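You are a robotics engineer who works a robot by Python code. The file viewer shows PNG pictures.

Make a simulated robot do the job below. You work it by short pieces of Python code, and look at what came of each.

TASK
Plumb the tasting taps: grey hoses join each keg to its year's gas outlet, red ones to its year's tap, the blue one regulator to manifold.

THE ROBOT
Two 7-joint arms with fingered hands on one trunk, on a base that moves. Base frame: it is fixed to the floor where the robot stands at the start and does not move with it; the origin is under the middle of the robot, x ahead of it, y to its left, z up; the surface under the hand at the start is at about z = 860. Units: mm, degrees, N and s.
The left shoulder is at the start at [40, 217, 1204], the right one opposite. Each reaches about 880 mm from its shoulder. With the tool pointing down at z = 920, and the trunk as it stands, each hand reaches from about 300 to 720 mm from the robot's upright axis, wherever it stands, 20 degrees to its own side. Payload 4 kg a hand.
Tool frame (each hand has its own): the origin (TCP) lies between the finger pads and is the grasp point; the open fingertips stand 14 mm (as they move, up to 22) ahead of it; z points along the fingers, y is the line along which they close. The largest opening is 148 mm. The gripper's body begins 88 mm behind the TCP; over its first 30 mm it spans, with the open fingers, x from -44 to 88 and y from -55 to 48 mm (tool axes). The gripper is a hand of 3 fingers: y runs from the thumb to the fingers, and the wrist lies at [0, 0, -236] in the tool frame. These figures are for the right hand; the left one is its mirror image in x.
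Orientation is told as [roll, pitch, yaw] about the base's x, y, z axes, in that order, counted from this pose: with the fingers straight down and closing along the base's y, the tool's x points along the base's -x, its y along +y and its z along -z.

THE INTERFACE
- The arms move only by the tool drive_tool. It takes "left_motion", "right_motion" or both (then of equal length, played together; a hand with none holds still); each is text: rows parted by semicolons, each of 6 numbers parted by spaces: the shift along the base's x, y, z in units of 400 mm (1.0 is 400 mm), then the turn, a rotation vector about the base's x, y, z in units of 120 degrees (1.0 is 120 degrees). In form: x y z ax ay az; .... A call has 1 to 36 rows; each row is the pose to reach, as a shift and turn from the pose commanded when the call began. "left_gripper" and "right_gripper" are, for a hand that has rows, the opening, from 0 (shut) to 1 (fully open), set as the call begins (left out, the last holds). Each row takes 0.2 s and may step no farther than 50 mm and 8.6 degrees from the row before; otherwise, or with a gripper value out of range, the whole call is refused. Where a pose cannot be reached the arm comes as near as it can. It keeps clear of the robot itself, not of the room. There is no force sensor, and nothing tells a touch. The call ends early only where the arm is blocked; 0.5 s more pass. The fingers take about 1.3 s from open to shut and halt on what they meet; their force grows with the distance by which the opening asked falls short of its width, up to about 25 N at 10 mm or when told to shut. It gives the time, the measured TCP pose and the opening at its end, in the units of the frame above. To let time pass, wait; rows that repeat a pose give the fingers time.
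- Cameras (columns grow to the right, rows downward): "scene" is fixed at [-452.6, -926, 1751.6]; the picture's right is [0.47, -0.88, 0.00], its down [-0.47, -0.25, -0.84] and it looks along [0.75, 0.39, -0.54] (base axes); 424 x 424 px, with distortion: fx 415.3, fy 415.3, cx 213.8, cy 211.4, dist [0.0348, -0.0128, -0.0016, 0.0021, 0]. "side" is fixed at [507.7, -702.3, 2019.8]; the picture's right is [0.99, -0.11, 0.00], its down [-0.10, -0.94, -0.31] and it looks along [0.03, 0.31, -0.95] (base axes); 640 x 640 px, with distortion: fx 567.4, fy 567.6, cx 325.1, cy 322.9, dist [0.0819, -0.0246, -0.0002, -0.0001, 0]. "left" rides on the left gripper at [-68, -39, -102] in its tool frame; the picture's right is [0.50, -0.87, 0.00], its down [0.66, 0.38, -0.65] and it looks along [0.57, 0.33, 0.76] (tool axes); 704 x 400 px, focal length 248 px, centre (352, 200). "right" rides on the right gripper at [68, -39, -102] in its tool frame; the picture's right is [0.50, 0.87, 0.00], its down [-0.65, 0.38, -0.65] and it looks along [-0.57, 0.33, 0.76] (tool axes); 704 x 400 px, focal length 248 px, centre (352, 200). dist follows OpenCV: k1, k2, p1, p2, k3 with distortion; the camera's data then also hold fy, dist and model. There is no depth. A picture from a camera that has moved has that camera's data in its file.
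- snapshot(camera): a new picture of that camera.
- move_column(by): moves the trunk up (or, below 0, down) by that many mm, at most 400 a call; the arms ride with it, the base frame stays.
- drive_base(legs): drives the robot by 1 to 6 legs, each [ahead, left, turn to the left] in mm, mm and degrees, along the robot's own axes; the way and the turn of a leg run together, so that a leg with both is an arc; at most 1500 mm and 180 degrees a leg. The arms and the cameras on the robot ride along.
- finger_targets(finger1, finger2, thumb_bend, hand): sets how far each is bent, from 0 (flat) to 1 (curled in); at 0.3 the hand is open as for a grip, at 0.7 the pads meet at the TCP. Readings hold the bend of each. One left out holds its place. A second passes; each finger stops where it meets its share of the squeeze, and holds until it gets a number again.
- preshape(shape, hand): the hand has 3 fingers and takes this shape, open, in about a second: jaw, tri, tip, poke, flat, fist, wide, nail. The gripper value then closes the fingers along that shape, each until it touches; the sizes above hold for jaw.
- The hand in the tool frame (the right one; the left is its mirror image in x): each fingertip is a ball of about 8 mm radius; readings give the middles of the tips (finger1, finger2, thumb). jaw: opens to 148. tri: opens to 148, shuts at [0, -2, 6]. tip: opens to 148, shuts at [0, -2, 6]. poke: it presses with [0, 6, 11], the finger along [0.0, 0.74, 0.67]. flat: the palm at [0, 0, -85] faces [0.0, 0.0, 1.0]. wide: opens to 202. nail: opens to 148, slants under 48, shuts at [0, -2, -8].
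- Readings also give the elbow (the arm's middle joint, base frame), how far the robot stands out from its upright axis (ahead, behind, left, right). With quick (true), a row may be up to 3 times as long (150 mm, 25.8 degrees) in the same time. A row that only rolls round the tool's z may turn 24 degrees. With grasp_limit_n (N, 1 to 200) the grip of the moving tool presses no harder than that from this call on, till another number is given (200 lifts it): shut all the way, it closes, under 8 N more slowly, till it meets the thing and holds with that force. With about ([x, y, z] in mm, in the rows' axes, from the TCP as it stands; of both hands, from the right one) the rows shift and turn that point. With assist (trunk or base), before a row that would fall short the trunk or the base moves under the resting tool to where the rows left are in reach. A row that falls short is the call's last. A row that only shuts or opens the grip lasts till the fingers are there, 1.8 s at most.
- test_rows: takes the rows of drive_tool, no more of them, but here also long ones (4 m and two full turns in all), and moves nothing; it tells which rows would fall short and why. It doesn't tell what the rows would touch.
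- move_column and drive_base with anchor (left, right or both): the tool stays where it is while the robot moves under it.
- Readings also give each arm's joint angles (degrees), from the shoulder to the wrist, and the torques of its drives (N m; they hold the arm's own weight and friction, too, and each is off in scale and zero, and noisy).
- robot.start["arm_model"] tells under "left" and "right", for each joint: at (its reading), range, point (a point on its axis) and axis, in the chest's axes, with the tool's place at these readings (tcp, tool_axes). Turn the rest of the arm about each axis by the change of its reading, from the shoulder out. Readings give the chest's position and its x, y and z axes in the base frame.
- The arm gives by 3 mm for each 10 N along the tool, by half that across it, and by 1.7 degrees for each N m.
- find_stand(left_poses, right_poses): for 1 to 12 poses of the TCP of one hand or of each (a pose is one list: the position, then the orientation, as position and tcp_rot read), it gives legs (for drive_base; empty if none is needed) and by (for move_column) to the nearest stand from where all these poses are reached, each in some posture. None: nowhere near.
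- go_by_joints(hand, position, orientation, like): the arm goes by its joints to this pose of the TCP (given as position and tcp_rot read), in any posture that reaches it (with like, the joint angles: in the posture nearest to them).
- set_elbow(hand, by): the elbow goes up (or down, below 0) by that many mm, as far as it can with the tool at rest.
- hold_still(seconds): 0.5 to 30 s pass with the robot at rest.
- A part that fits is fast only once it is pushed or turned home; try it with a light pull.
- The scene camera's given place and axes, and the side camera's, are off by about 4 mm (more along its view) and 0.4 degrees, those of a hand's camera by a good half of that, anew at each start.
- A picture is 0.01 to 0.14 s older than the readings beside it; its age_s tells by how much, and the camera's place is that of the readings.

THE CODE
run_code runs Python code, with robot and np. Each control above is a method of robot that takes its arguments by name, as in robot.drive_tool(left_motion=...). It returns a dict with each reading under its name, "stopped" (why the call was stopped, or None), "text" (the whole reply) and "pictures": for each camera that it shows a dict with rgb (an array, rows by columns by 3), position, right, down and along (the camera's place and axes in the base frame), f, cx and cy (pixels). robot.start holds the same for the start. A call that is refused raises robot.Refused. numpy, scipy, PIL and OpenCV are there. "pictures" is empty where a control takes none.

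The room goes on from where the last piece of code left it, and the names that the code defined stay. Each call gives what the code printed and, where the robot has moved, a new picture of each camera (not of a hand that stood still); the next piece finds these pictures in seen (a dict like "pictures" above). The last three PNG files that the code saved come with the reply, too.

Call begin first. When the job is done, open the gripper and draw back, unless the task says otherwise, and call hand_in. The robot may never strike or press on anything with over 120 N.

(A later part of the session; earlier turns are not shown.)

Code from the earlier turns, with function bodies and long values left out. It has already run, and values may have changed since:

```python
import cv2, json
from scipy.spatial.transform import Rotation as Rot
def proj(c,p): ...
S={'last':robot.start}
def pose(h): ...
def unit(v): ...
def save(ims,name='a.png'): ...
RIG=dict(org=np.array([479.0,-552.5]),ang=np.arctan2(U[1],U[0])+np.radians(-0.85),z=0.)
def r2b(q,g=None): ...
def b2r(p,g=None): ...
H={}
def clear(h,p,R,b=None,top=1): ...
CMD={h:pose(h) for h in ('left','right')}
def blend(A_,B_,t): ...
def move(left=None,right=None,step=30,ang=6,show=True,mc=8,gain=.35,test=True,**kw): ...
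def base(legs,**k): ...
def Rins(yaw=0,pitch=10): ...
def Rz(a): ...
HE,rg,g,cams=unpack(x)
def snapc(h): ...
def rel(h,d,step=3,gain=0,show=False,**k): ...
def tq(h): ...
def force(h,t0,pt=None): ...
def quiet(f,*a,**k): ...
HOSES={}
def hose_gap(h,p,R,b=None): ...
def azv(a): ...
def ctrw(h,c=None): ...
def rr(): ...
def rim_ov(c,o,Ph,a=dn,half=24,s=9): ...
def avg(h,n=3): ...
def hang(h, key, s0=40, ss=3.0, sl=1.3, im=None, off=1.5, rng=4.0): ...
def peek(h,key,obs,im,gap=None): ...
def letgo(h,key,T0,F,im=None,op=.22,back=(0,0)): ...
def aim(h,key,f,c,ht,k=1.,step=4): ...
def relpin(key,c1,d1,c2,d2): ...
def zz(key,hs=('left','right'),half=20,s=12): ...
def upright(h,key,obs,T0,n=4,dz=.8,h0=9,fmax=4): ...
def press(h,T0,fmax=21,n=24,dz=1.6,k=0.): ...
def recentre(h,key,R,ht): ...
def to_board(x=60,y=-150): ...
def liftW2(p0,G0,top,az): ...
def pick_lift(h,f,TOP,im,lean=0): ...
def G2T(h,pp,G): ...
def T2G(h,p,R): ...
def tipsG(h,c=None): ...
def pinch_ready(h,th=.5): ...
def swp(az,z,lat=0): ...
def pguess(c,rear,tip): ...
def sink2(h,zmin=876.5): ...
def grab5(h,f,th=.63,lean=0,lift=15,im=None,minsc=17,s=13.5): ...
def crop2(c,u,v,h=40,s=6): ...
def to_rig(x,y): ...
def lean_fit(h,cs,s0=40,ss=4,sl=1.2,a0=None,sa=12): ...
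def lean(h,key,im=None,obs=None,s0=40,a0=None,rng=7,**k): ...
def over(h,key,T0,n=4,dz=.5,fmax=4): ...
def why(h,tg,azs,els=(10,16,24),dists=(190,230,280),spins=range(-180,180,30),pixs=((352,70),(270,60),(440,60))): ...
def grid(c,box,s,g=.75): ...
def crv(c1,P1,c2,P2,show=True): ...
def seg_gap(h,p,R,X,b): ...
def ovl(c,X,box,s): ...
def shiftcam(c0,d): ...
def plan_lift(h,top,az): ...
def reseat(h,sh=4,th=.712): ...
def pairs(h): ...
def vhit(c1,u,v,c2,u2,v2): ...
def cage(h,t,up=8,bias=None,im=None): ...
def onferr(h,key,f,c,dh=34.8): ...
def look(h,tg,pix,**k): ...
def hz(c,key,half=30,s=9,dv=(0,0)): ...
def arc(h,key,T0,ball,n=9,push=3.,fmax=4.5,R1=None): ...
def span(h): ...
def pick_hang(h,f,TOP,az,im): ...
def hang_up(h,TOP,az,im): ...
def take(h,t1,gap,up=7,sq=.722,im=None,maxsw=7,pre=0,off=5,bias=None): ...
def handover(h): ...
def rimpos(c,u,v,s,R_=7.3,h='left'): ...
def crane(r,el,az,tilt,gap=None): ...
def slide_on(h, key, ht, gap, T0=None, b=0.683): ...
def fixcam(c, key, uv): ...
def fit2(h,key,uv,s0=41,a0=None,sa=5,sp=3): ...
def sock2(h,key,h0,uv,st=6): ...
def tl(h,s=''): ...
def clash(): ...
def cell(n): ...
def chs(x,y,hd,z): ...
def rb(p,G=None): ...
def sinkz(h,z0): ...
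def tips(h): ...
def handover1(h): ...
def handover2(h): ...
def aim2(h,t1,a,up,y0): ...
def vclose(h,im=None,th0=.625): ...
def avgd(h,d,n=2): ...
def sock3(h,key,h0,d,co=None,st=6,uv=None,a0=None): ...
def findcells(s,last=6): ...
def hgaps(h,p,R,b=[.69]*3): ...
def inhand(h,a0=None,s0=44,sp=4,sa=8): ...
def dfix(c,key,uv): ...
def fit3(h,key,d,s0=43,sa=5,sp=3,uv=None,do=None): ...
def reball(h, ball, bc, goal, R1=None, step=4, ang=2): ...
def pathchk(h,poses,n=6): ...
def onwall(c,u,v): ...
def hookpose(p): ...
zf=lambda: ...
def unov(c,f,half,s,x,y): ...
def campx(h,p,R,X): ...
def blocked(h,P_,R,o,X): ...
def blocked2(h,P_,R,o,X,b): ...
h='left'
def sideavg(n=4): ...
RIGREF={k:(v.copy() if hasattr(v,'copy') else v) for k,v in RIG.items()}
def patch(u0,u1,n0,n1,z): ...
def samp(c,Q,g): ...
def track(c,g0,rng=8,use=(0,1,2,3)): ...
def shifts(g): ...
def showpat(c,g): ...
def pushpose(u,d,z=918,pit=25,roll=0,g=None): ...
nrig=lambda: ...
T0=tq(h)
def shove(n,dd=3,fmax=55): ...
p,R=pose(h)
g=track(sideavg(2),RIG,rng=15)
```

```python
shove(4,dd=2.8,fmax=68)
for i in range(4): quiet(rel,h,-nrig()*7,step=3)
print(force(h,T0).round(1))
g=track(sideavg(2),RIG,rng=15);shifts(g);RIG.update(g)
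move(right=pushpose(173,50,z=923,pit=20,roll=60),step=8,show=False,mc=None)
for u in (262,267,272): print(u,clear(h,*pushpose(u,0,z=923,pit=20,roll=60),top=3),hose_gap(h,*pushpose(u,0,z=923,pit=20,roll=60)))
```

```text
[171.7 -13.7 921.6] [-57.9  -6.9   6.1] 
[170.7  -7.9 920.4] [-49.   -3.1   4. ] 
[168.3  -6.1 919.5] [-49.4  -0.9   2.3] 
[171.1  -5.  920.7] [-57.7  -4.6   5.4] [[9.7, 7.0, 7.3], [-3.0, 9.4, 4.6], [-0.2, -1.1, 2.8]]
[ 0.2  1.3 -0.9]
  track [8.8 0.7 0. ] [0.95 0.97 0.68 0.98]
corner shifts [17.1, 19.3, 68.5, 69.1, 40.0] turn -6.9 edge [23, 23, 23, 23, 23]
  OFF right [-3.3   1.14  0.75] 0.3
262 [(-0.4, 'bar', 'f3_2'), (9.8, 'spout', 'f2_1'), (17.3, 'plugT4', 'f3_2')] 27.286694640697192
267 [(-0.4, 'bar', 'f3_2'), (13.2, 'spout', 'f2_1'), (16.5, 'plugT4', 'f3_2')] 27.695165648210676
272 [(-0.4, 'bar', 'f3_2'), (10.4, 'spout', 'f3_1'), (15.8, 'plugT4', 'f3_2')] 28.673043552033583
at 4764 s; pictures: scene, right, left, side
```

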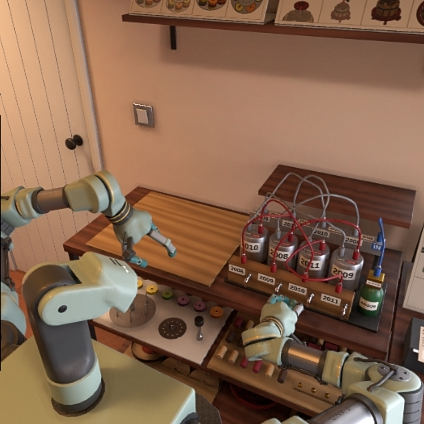

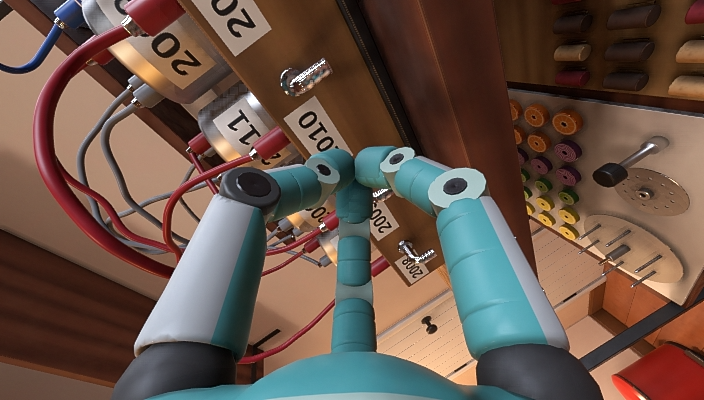

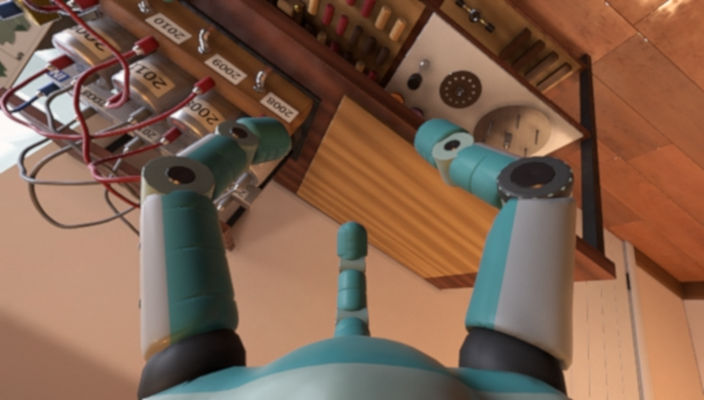

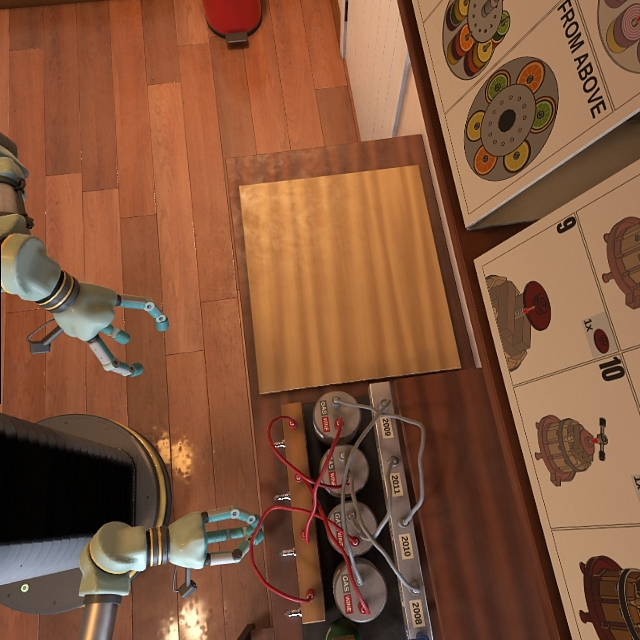

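```python
move(right=pushpose(267,50,z=923,pit=20,roll=60),step=10,show=False)
move(right=pushpose(267,8,z=922,pit=20,roll=60),step=6,show=False);T0=tq(h);print(b2r(ctrw(h)),S['last']['right_elbow'])
shove(11,dd=3,fmax=60)
g=track(sideavg(2),RIG,rng=12,use=(0,1,2));shifts(g);RIG.update(g)
```

```text
Traceback (most recent call last):
  File "code688", line 2, in <module>
    move(right=pushpose(267,8,z=922,pit=20,roll=60),step=6,show=False);T0=tq(h);print(b2r(ctrw(h)),S['last']['right_elbow'])
    ~~~~^^^^^^^^^^^^^^^^^^^^^^^^^^^^^^^^^^^^^^^^^^^^^^^^^^^^^^^^^^^^^^
  File "code16", line 73, in move
    if w[0]<min(mc,c0-.5): raise RuntimeError('clearance %s %s'%(h,w))
                           ^^^^^^^^^^^^^^^^^^^^^^^^^^^^^^^^^^^^^^^^^^^
RuntimeError: clearance right (7.6, 'bar', 'f3_2')
at 4767 s; pictures: scene, right, side
```

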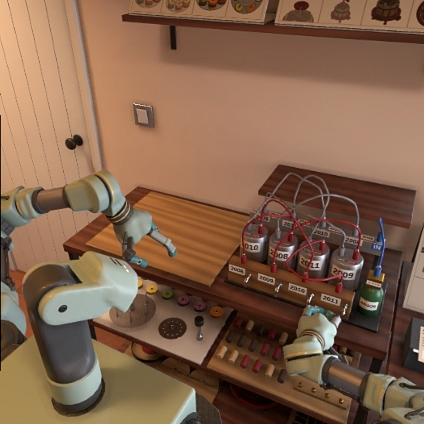

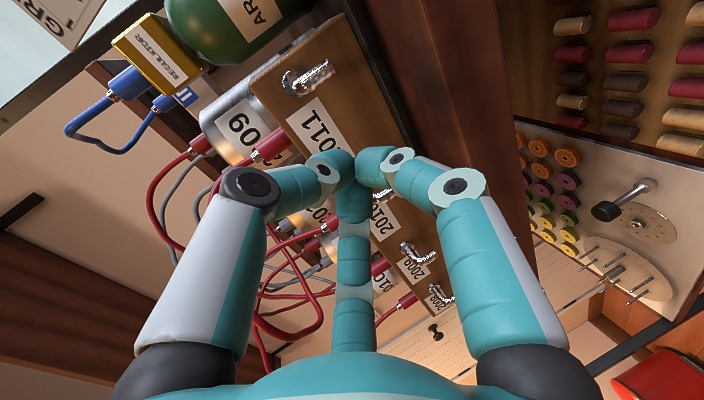

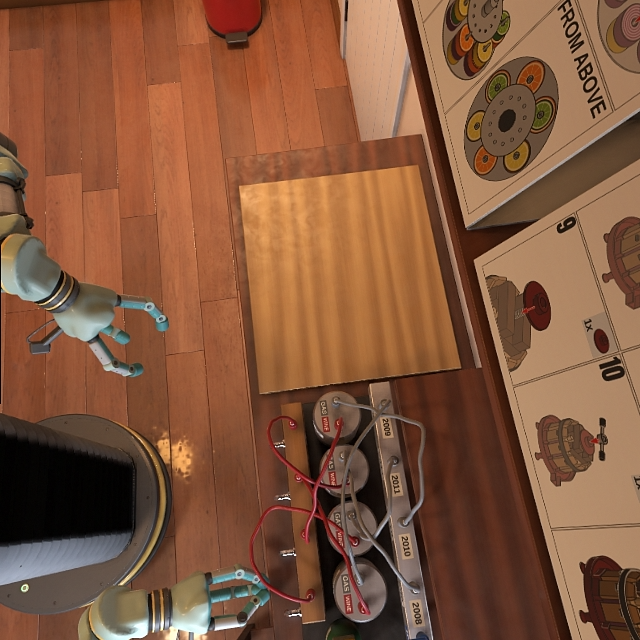

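```python
move(right=pushpose(267,8,z=922,pit=20,roll=60),step=6,show=False,mc=4);T0=tq(h);print(b2r(ctrw(h)),S['last']['right_elbow'])
shove(12,dd=3,fmax=60)
g=track(sideavg(2),RIG,rng=12,use=(0,1,2));shifts(g);RIG.update(g)
```

```text
[265.76 -36.8  918.71] [66.1, -1046.2, 1103.1]
[263.9 -14.9 919.5] [-1.3 -0.3  0.4] 
[265.6 -12.5 919.6] [-1.9 -0.4  0.5] 
[265.   -9.1 919.1] [-0.8  0.1 -0. ] 
[264.1  -9.8 918.7] [-6.6 -0.4 -0.6] 
[261.6  -8.9 919.9] [-12.9   0.1   1.5] 
[261.   -7.5 918.8] [-18.1   1.5   1.6] 
[263.1  -7.1 919.8] [-23.2  -0.3   2.2] 
[264.8  -5.5 919.9] [-30.2  -3.5   4.9] 
[263.   -5.2 919.9] [-36.5  -2.6   5.1] 
[262.6  -5.4 919.8] [-45.   -2.9   5.9] 
[263.4  -2.9 921.1] [-40.5  -4.3   5.2] 
[265.1  -2.2 919.9] [-48.8  -4.4   7. ] [[9.3, 5.0, 5.3], [-3.2, 5.5, 2.6], [0.1, -4.9, 0.9]]
  track [ 2.3 -0.1  0.6] [0.94 0.97 0.68]
corner shifts [16.3, 18.2, 63.2, 63.7, 37.4] turn -6.3 edge [23, 21, 20, 19, 18]
at 4782 s; pictures: scene, right, left, side
```

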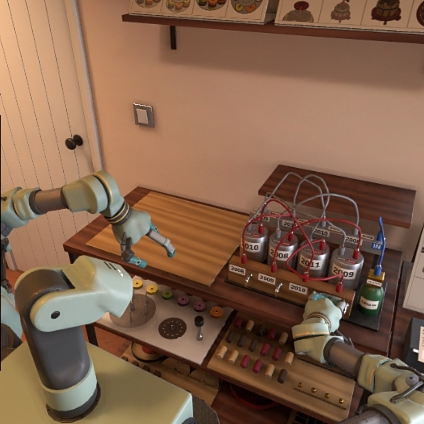

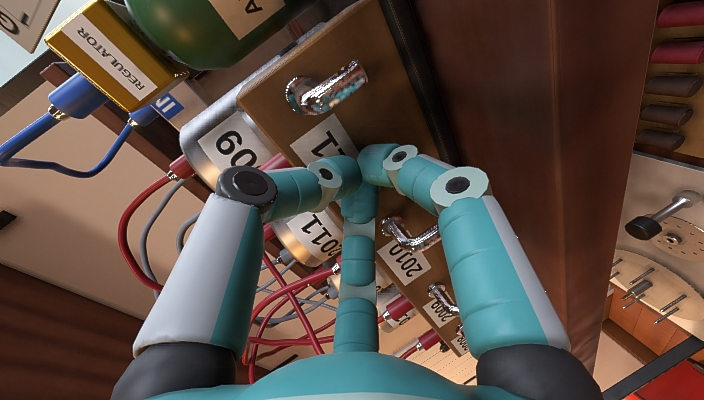

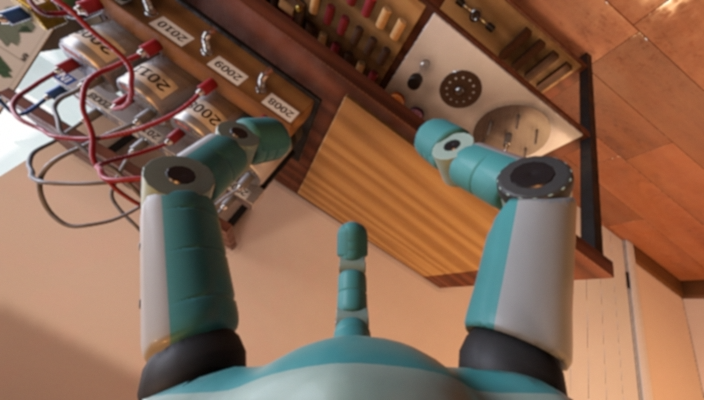

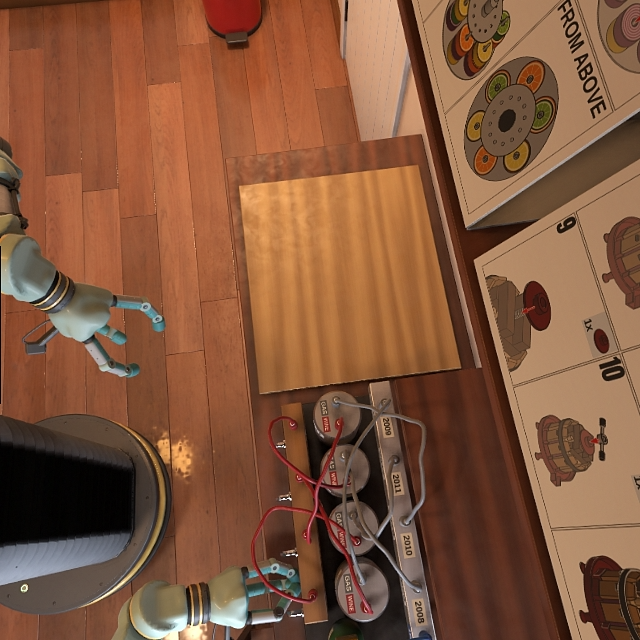

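```python
shove(4,dd=3,fmax=62)
s_=sideavg(2);g=track(s_,RIG,rng=12,use=(0,1,2));shifts(g);RIG.update(g)
save([grid(s_,(370,640,220,480),4)],'/tmp/a.png')
```

```text
[265.1   2.9 919.7] [-42.9  -4.7   5.4] 
[265.1   3.3 919.7] [-50.   -5.7   6.3] 
[264.2   8.9 919.5] [-41.3  -4.9   4.4] 
[265.6  13.2 918.4] [-43.7  -5.7   5.7] [[9.5, 5.1, 5.5], [-1.7, 6.0, 3.6], [0.1, -4.9, 0.9]]
  track [8.7 0.3 2.5] [0.94 0.96 0.69]
corner shifts [14.0, 14.4, 42.6, 42.8, 27.2] turn -3.7 edge [20, 15, 10, 4, 0]
at 4785 s; pictures: scene, right, side, a.png
```

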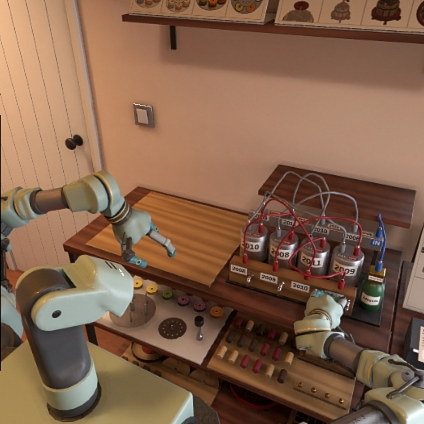

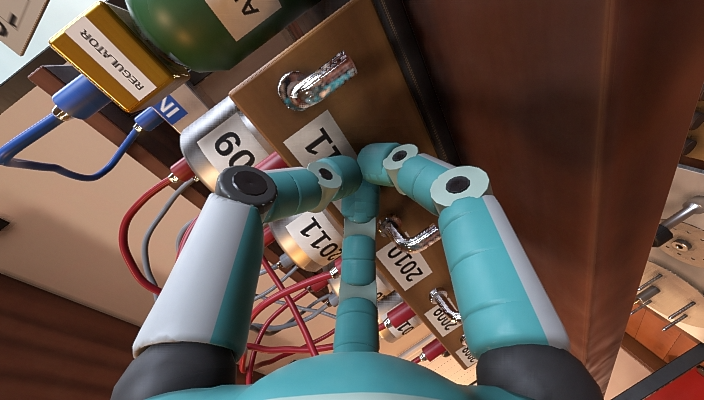

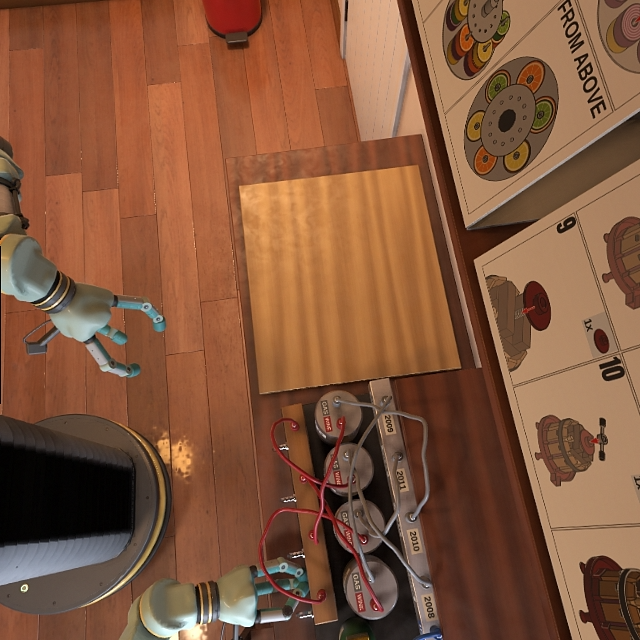

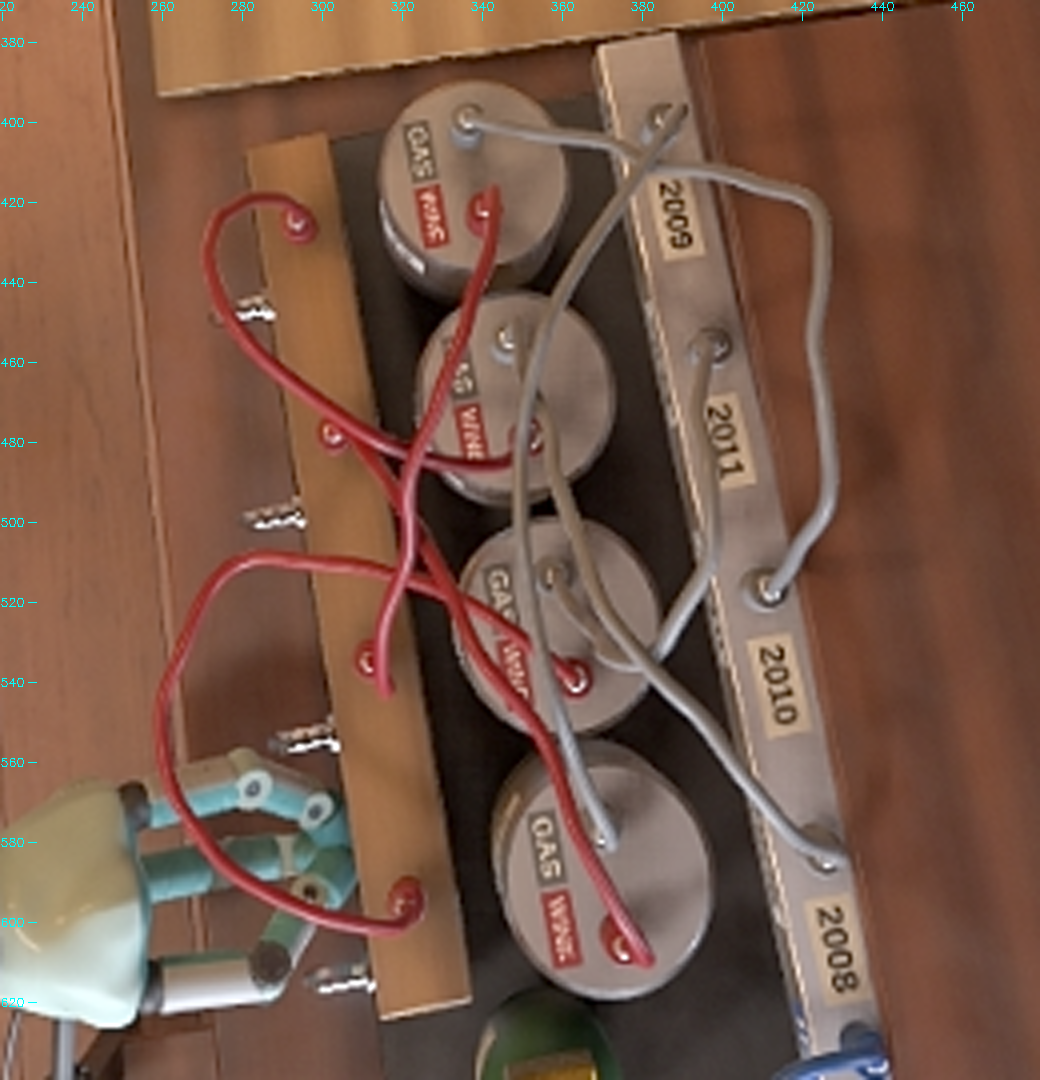

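```python
for i in range(4): quiet(rel,h,-nrig()*7,step=3)
move(right=pushpose(267,70,z=923,pit=20,roll=60),step=8,show=False,mc=None)
s_=sideavg(4);g=track(s_,RIG,rng=4);shifts(g);RIG.update(g)
c=snapc('right');save([c['rgb']],'/tmp/a.png')
```

```text
track [ 0.1 -0.1  0. ] [0.94 0.96 0.69 0.98]
corner shifts [13.8, 14.4, 42.4, 42.6, 27.0] turn -3.7 edge [20, 15, 9, 4, 0]
at 4791 s; pictures: scene, right, left, side, a.png
```

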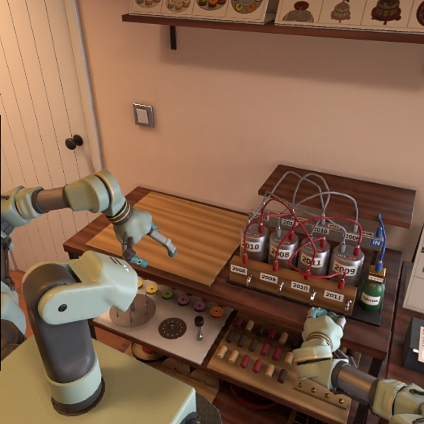

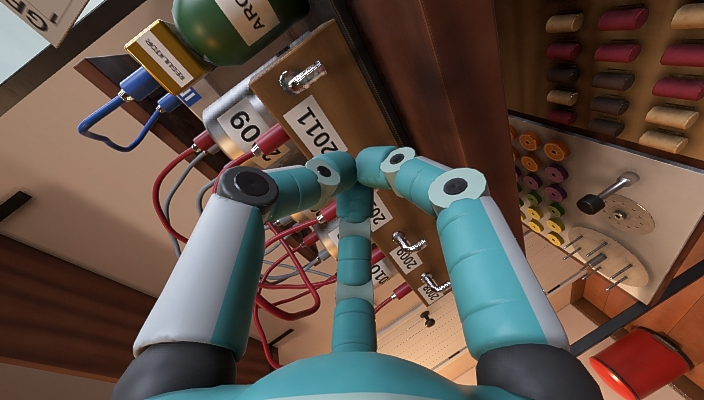

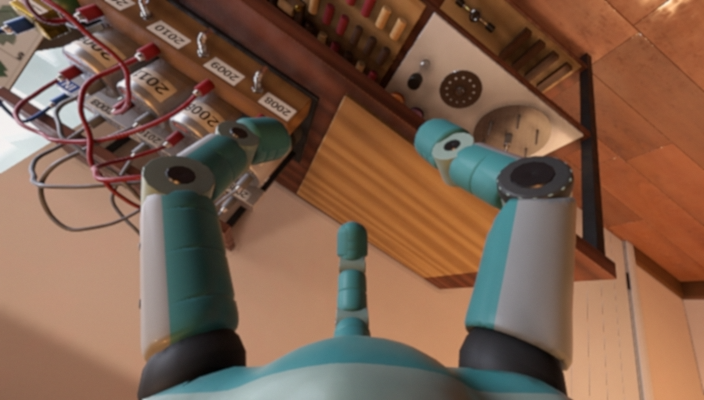

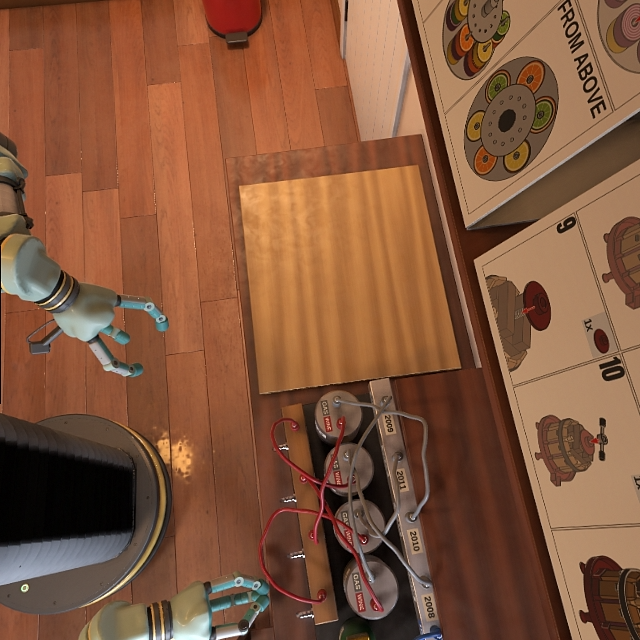

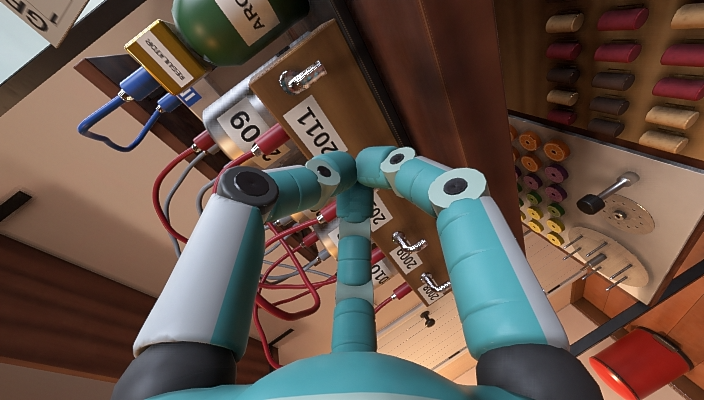

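```python
def upview(c,key,w=18,lo=-10,hi=46,s=7):
    Ph=r2b(H[key]);d=unit((Ph-c['position'])*[1,1,0]);r=np.array([d[1],-d[0],0]);U,V=np.meshgrid(np.arange(-w,w,1/s),np.arange(hi,lo,-1/s))
    X=Ph+U.ravel()[:,None]*r+V.ravel()[:,None]*np.array([0,0,1.]);uv=proj(c,X).astype(np.float32).reshape(*U.shape,2)
    x=cv2.remap(c['rgb'],uv[...,0],uv[...,1],cv2.INTER_CUBIC);x=(255*np.clip(x/max(np.percentile(x,99),90),0,1)**.75).astype(np.uint8)
    D=Ph-c['position'];cv2.putText(x,'%s %dmm %d'%(key,np.linalg.norm(D),np.degrees(np.arcsin(-D[2]/np.linalg.norm(D)))),(3,14),0,.5,(0,255,255),1);return np.pad(x,((0,0),(0,4),(0,0)))
def avg0(h,n=4):
    cs=[snapc(h) for i in range(n)];c=dict(cs[-1]);c['rgb']=np.mean([x['rgb'] for x in cs],0).astype(np.uint8);return c
def campose(cp_,pit=8,yaw=0,roll=60):
    R=Rins(yaw,pit)@Rz(roll);return np.array(cp_,float)-R@HE['right'][0],R
HOSES={k:r2b(b2r(v,RIGREF)) for k,v in HOSES.items()}
ims=[]
for key,y in (('T4',-845),('T3',-765),('T2',-675),('T1',-585)):
    Ph=r2b(H[key]);tg=campose([Ph[0]-185,y,948]);assert hose_gap(h,*tg)>10
    if key=='T2':
        b=S['last']['robot x, y, heading'];base([[0,130,0]])
    move(right=tg,step=12,show=False,mc=12);c=avg0(h);ims.append(upview(c,key))
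save(ims,'/tmp/a.png')
```

```text
base [-253.9, -473.0, -0.1] None
  OFF right [-1.18 -3.51 -0.99] 0.3
at 4801 s; pictures: scene, right, left, side, a.png
```

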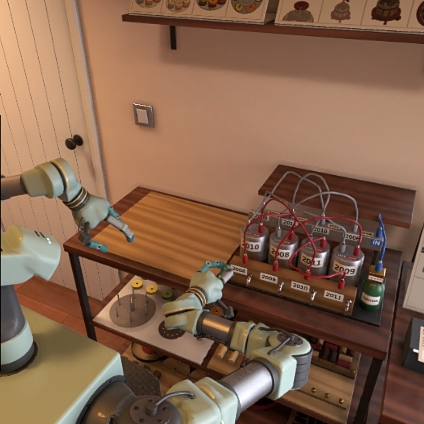

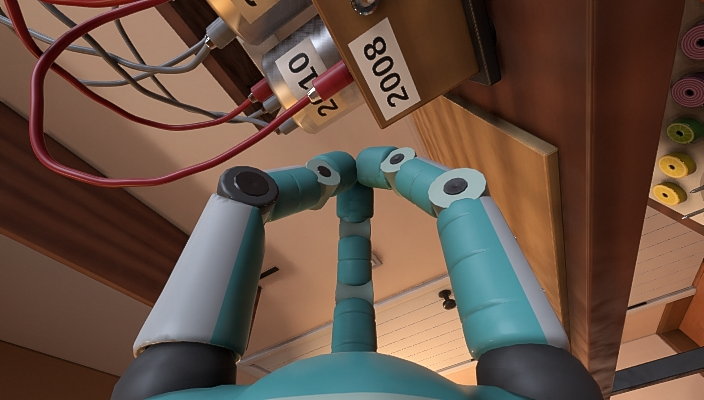

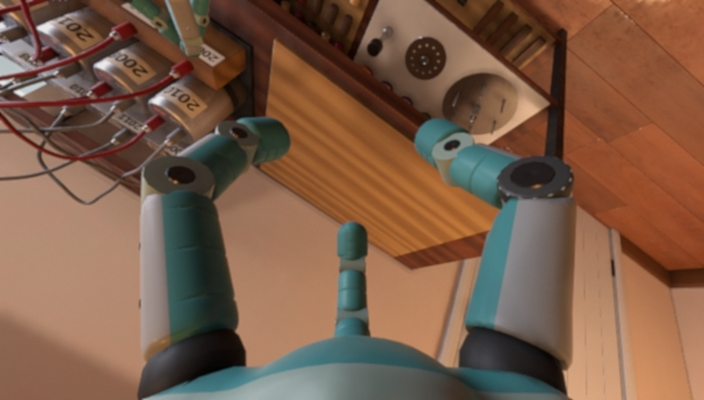

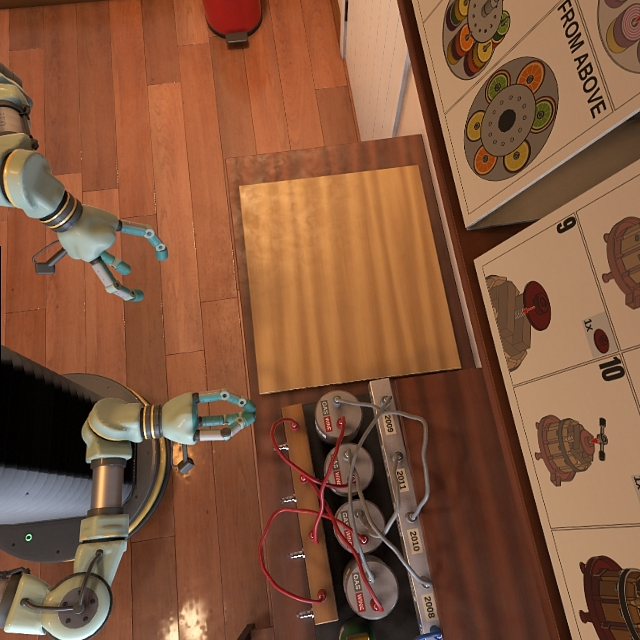

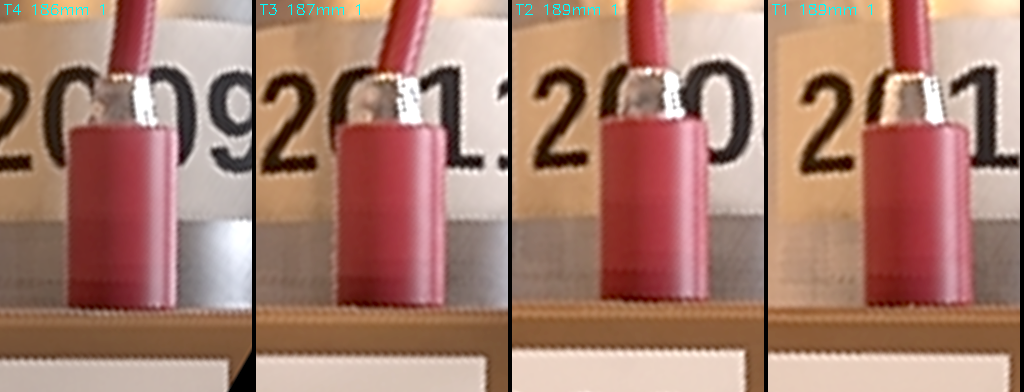

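```python
ims=[];ims2=[]
def station(cp_,keys,**k):
    tg=campose(cp_,**k);hg=min(hose_gap(h,*blend(CMD[h],tg,t)) for t in np.linspace(0,1,12));assert hg>12,hg
    move(right=tg,step=12,show=False,mc=12);c=avg0(h,5);return c,[upview(c,k_,s=6) for k_ in keys]
move(right=campose([250,-585,960]),step=12,show=False)
c,x=station([262,-575,1016],['G1','W1']);ims+=x
c,x=station([255,-660,1016],['G2','W2']);ims+=x
base([[0,-130,0]])
c,x=station([255,-765,1016],['G3','W3']);ims+=x
c,x=station([262,-850,1016],['G4','W4','REG']);ims+=x
save(ims[:4],'/tmp/a.png');save(ims[4:],'/tmp/b.png')
```

```text
base [-251.5, -602.6, -0.3] None
at 4811 s; pictures: scene, right, left, side, a.png, b.png
```

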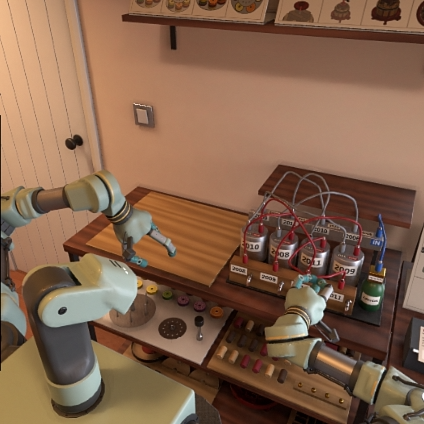

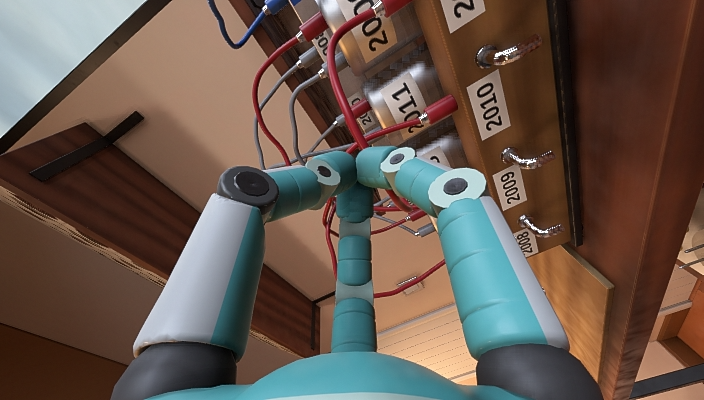

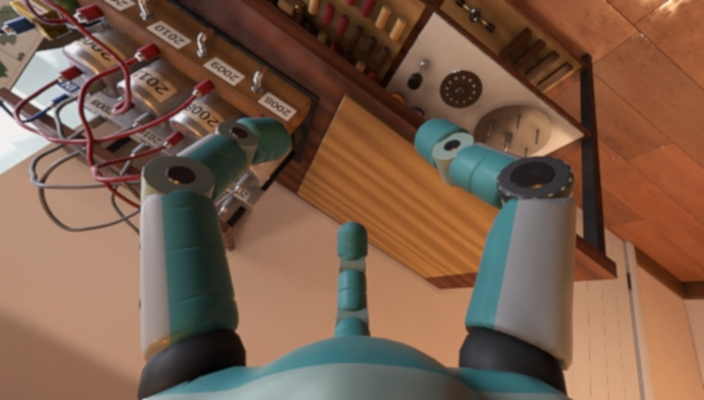

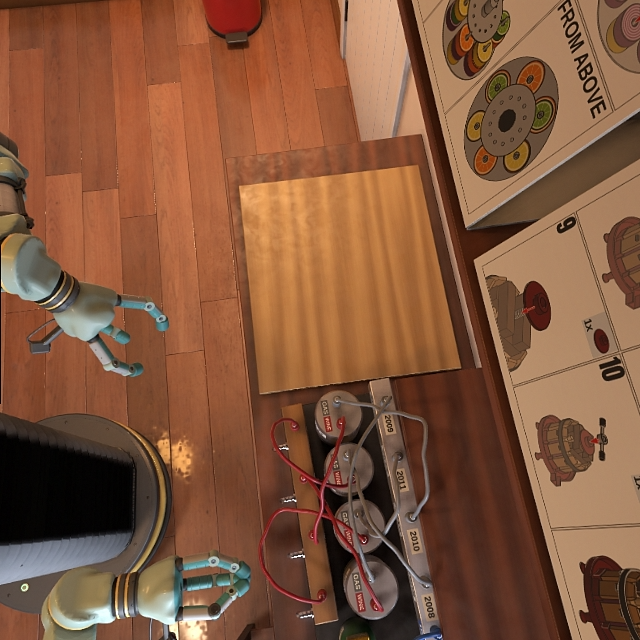

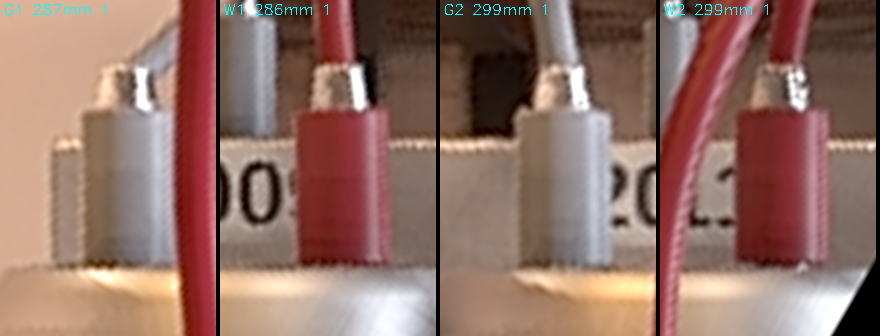

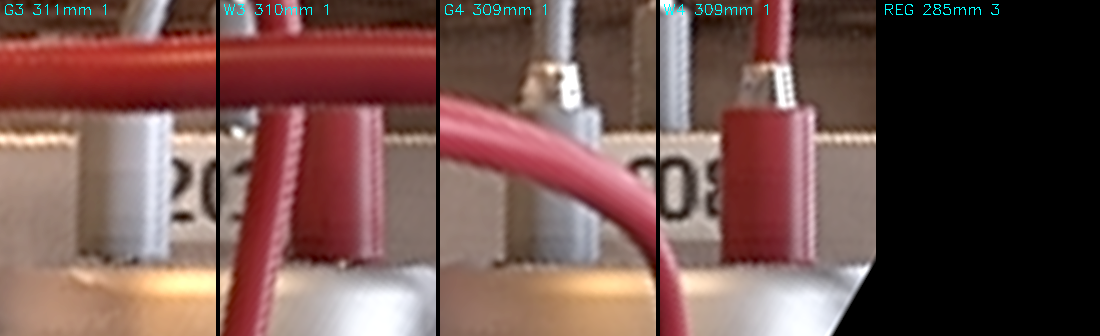

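```python
ims=[]
c,x=station([262,-830,1010],['G3','W3']);ims+=x
c,x=station([262,-800,1010],['G3','W3']);ims+=x
save(ims,'/tmp/a.png');ims=[]
c,x=station([275,-915,1006],['REG'],yaw=-8);ims+=x
c,x=station([275,-905,1042],['M5','M4'],yaw=-4);ims+=x
c,x=station([258,-830,1045],['M4','M3']);ims+=x
save(ims,'/tmp/b.png');print(S['last']['right_elbow'])
```

```text
Traceback (most recent call last):
  File "code694", line 5, in <module>
    c,x=station([275,-915,1006],['REG'],yaw=-8);ims+=x
        ~~~~~~~^^^^^^^^^^^^^^^^^^^^^^^^^^^^^^^^
  File "code693", line 3, in station
    tg=campose(cp_,**k);hg=min(hose_gap(h,*blend(CMD[h],tg,t)) for t in np.linspace(0,1,12));assert hg>12,hg
                                                                                                    ^^^^^
AssertionError: 8.520907425835798
at 4813 s; pictures: scene, right, side, a.png
```

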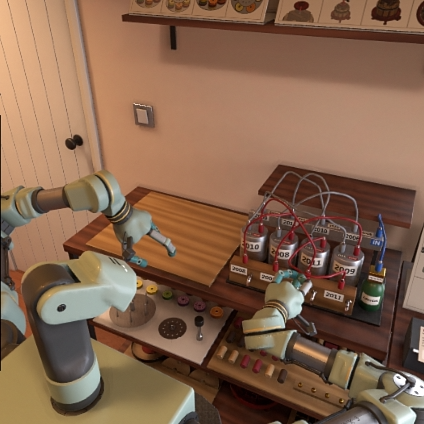

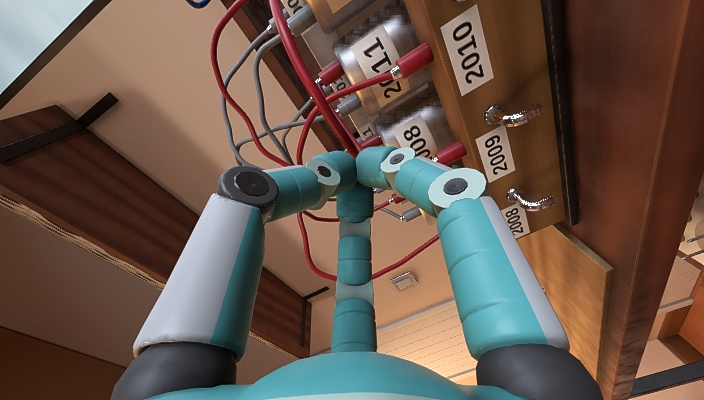

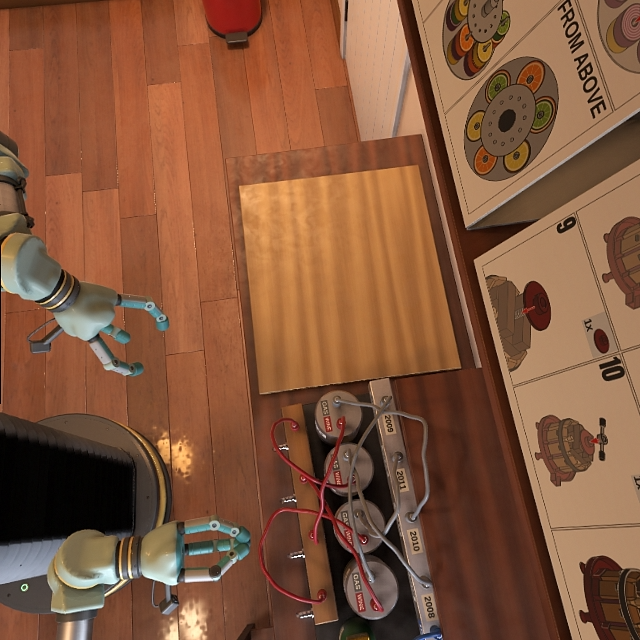

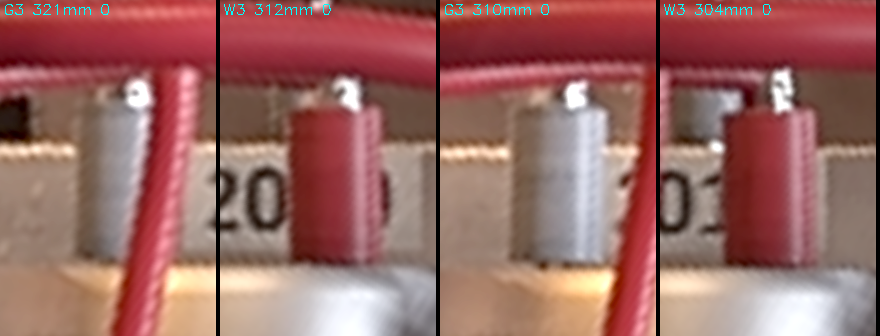

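```python
ims=[]
move(right=campose([250,-900,1008]),step=12,show=False)
c,x=station([280,-920,1006],['REG'],yaw=-8);ims+=x
c,x=station([280,-915,1042],['M5','M4'],yaw=-4);ims+=x
move(right=campose([252,-890,1045]),step=12,show=False)
c,x=station([255,-835,1047],['M4','M3']);ims+=x
save(ims,'/tmp/a.png');ims=[]
c,x=station([255,-760,1047],['M3','M2']);ims+=x
base([[0,130,0]])
c,x=station([262,-640,1047],['M2','M1']);ims+=x
c,x=station([290,-540,1042],['M1']);ims+=x
save(ims,'/tmp/b.png')
```

```text
OFF right [-1.35 -2.81 -1.59] 0.2
base [-253.5, -471.9, -0.4] None
at 4828 s; pictures: scene, right, left, side, a.png, b.png
```

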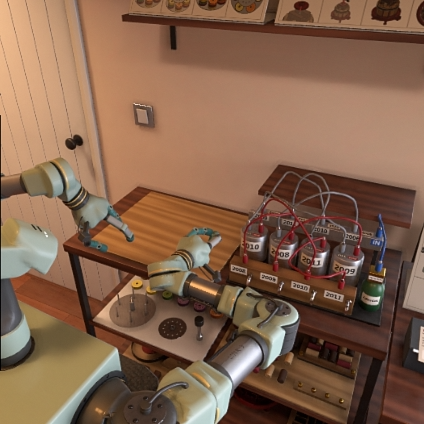

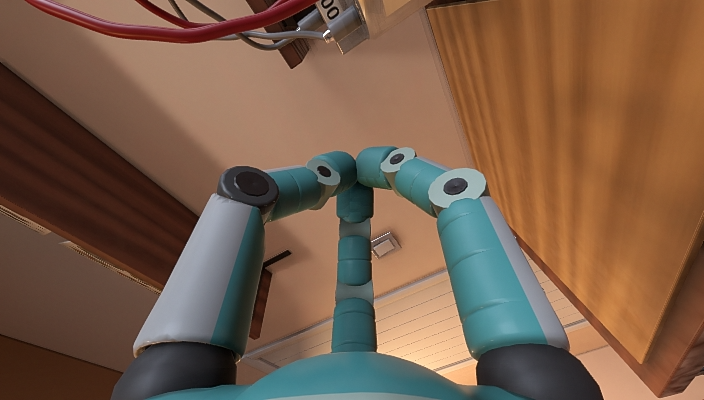

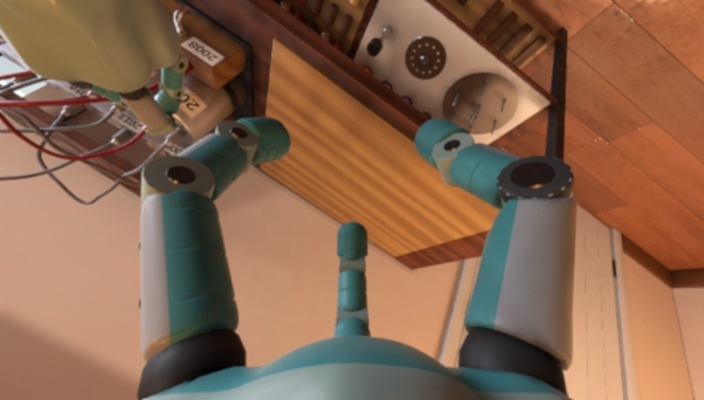

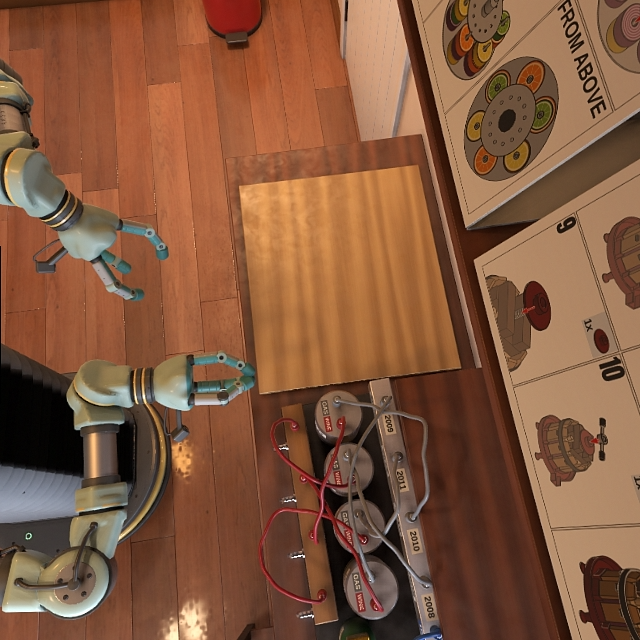

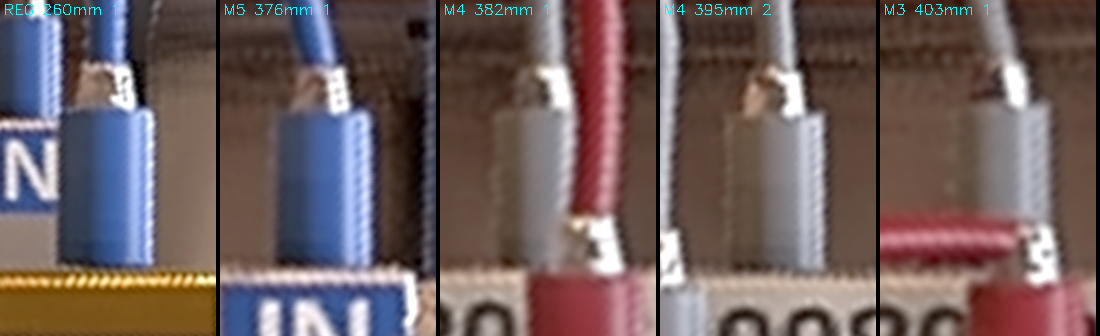

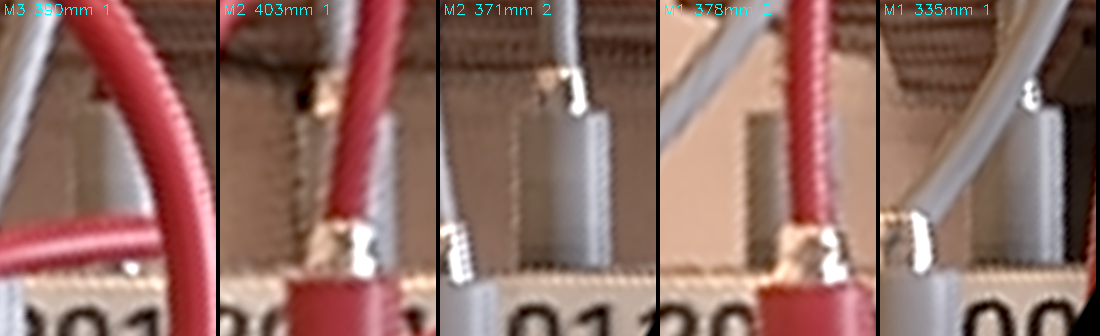

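```python
ims=[]
for cp_,yw in (([275,-560,1038],-16),([268,-590,1038],-12),([262,-615,1038],-10)):
    c,x=station(cp_,['M3','M2'],yaw=yw);ims+=x
save(ims,'/tmp/a.png')
```

```text
at 4832 s; pictures: scene, right, side, a.png
```

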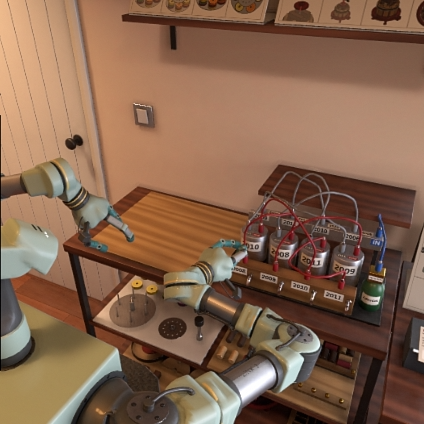

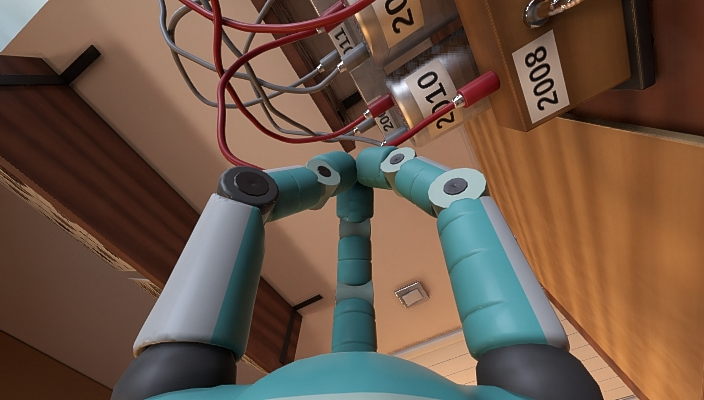

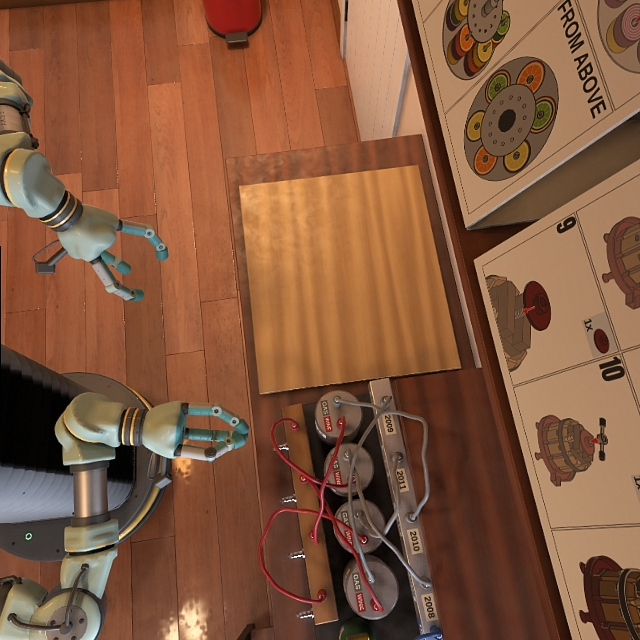

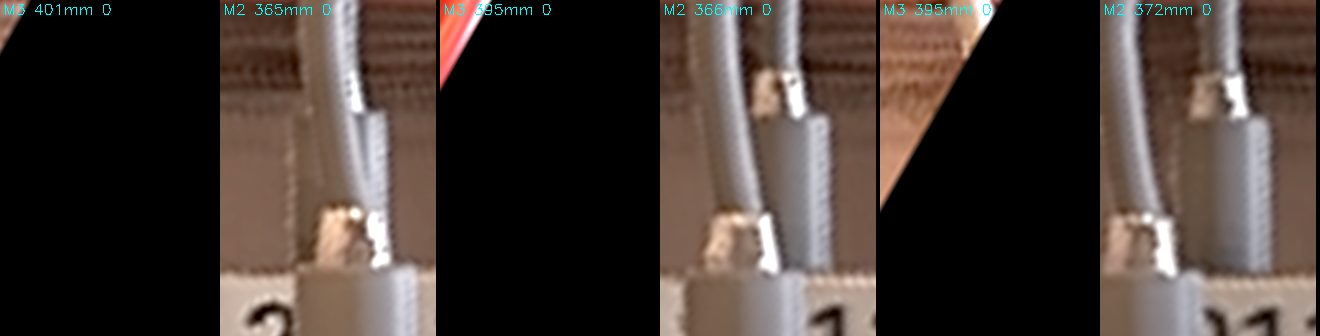

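```python
ims=[]
for cp_,yw in (([255,-615,1038],-24),([258,-590,1038],-27),([265,-560,1038],-31),([275,-520,1038],-36)):
    try: c,x=station(cp_,['M3'],yaw=yw);ims+=x
    except (AssertionError,RuntimeError) as e: print(cp_,str(e)[:200])
save(ims,'/tmp/a.png')
```

```text
[275, -520, 1038] hands 1
at 4835 s; pictures: scene, right, side, a.png
```

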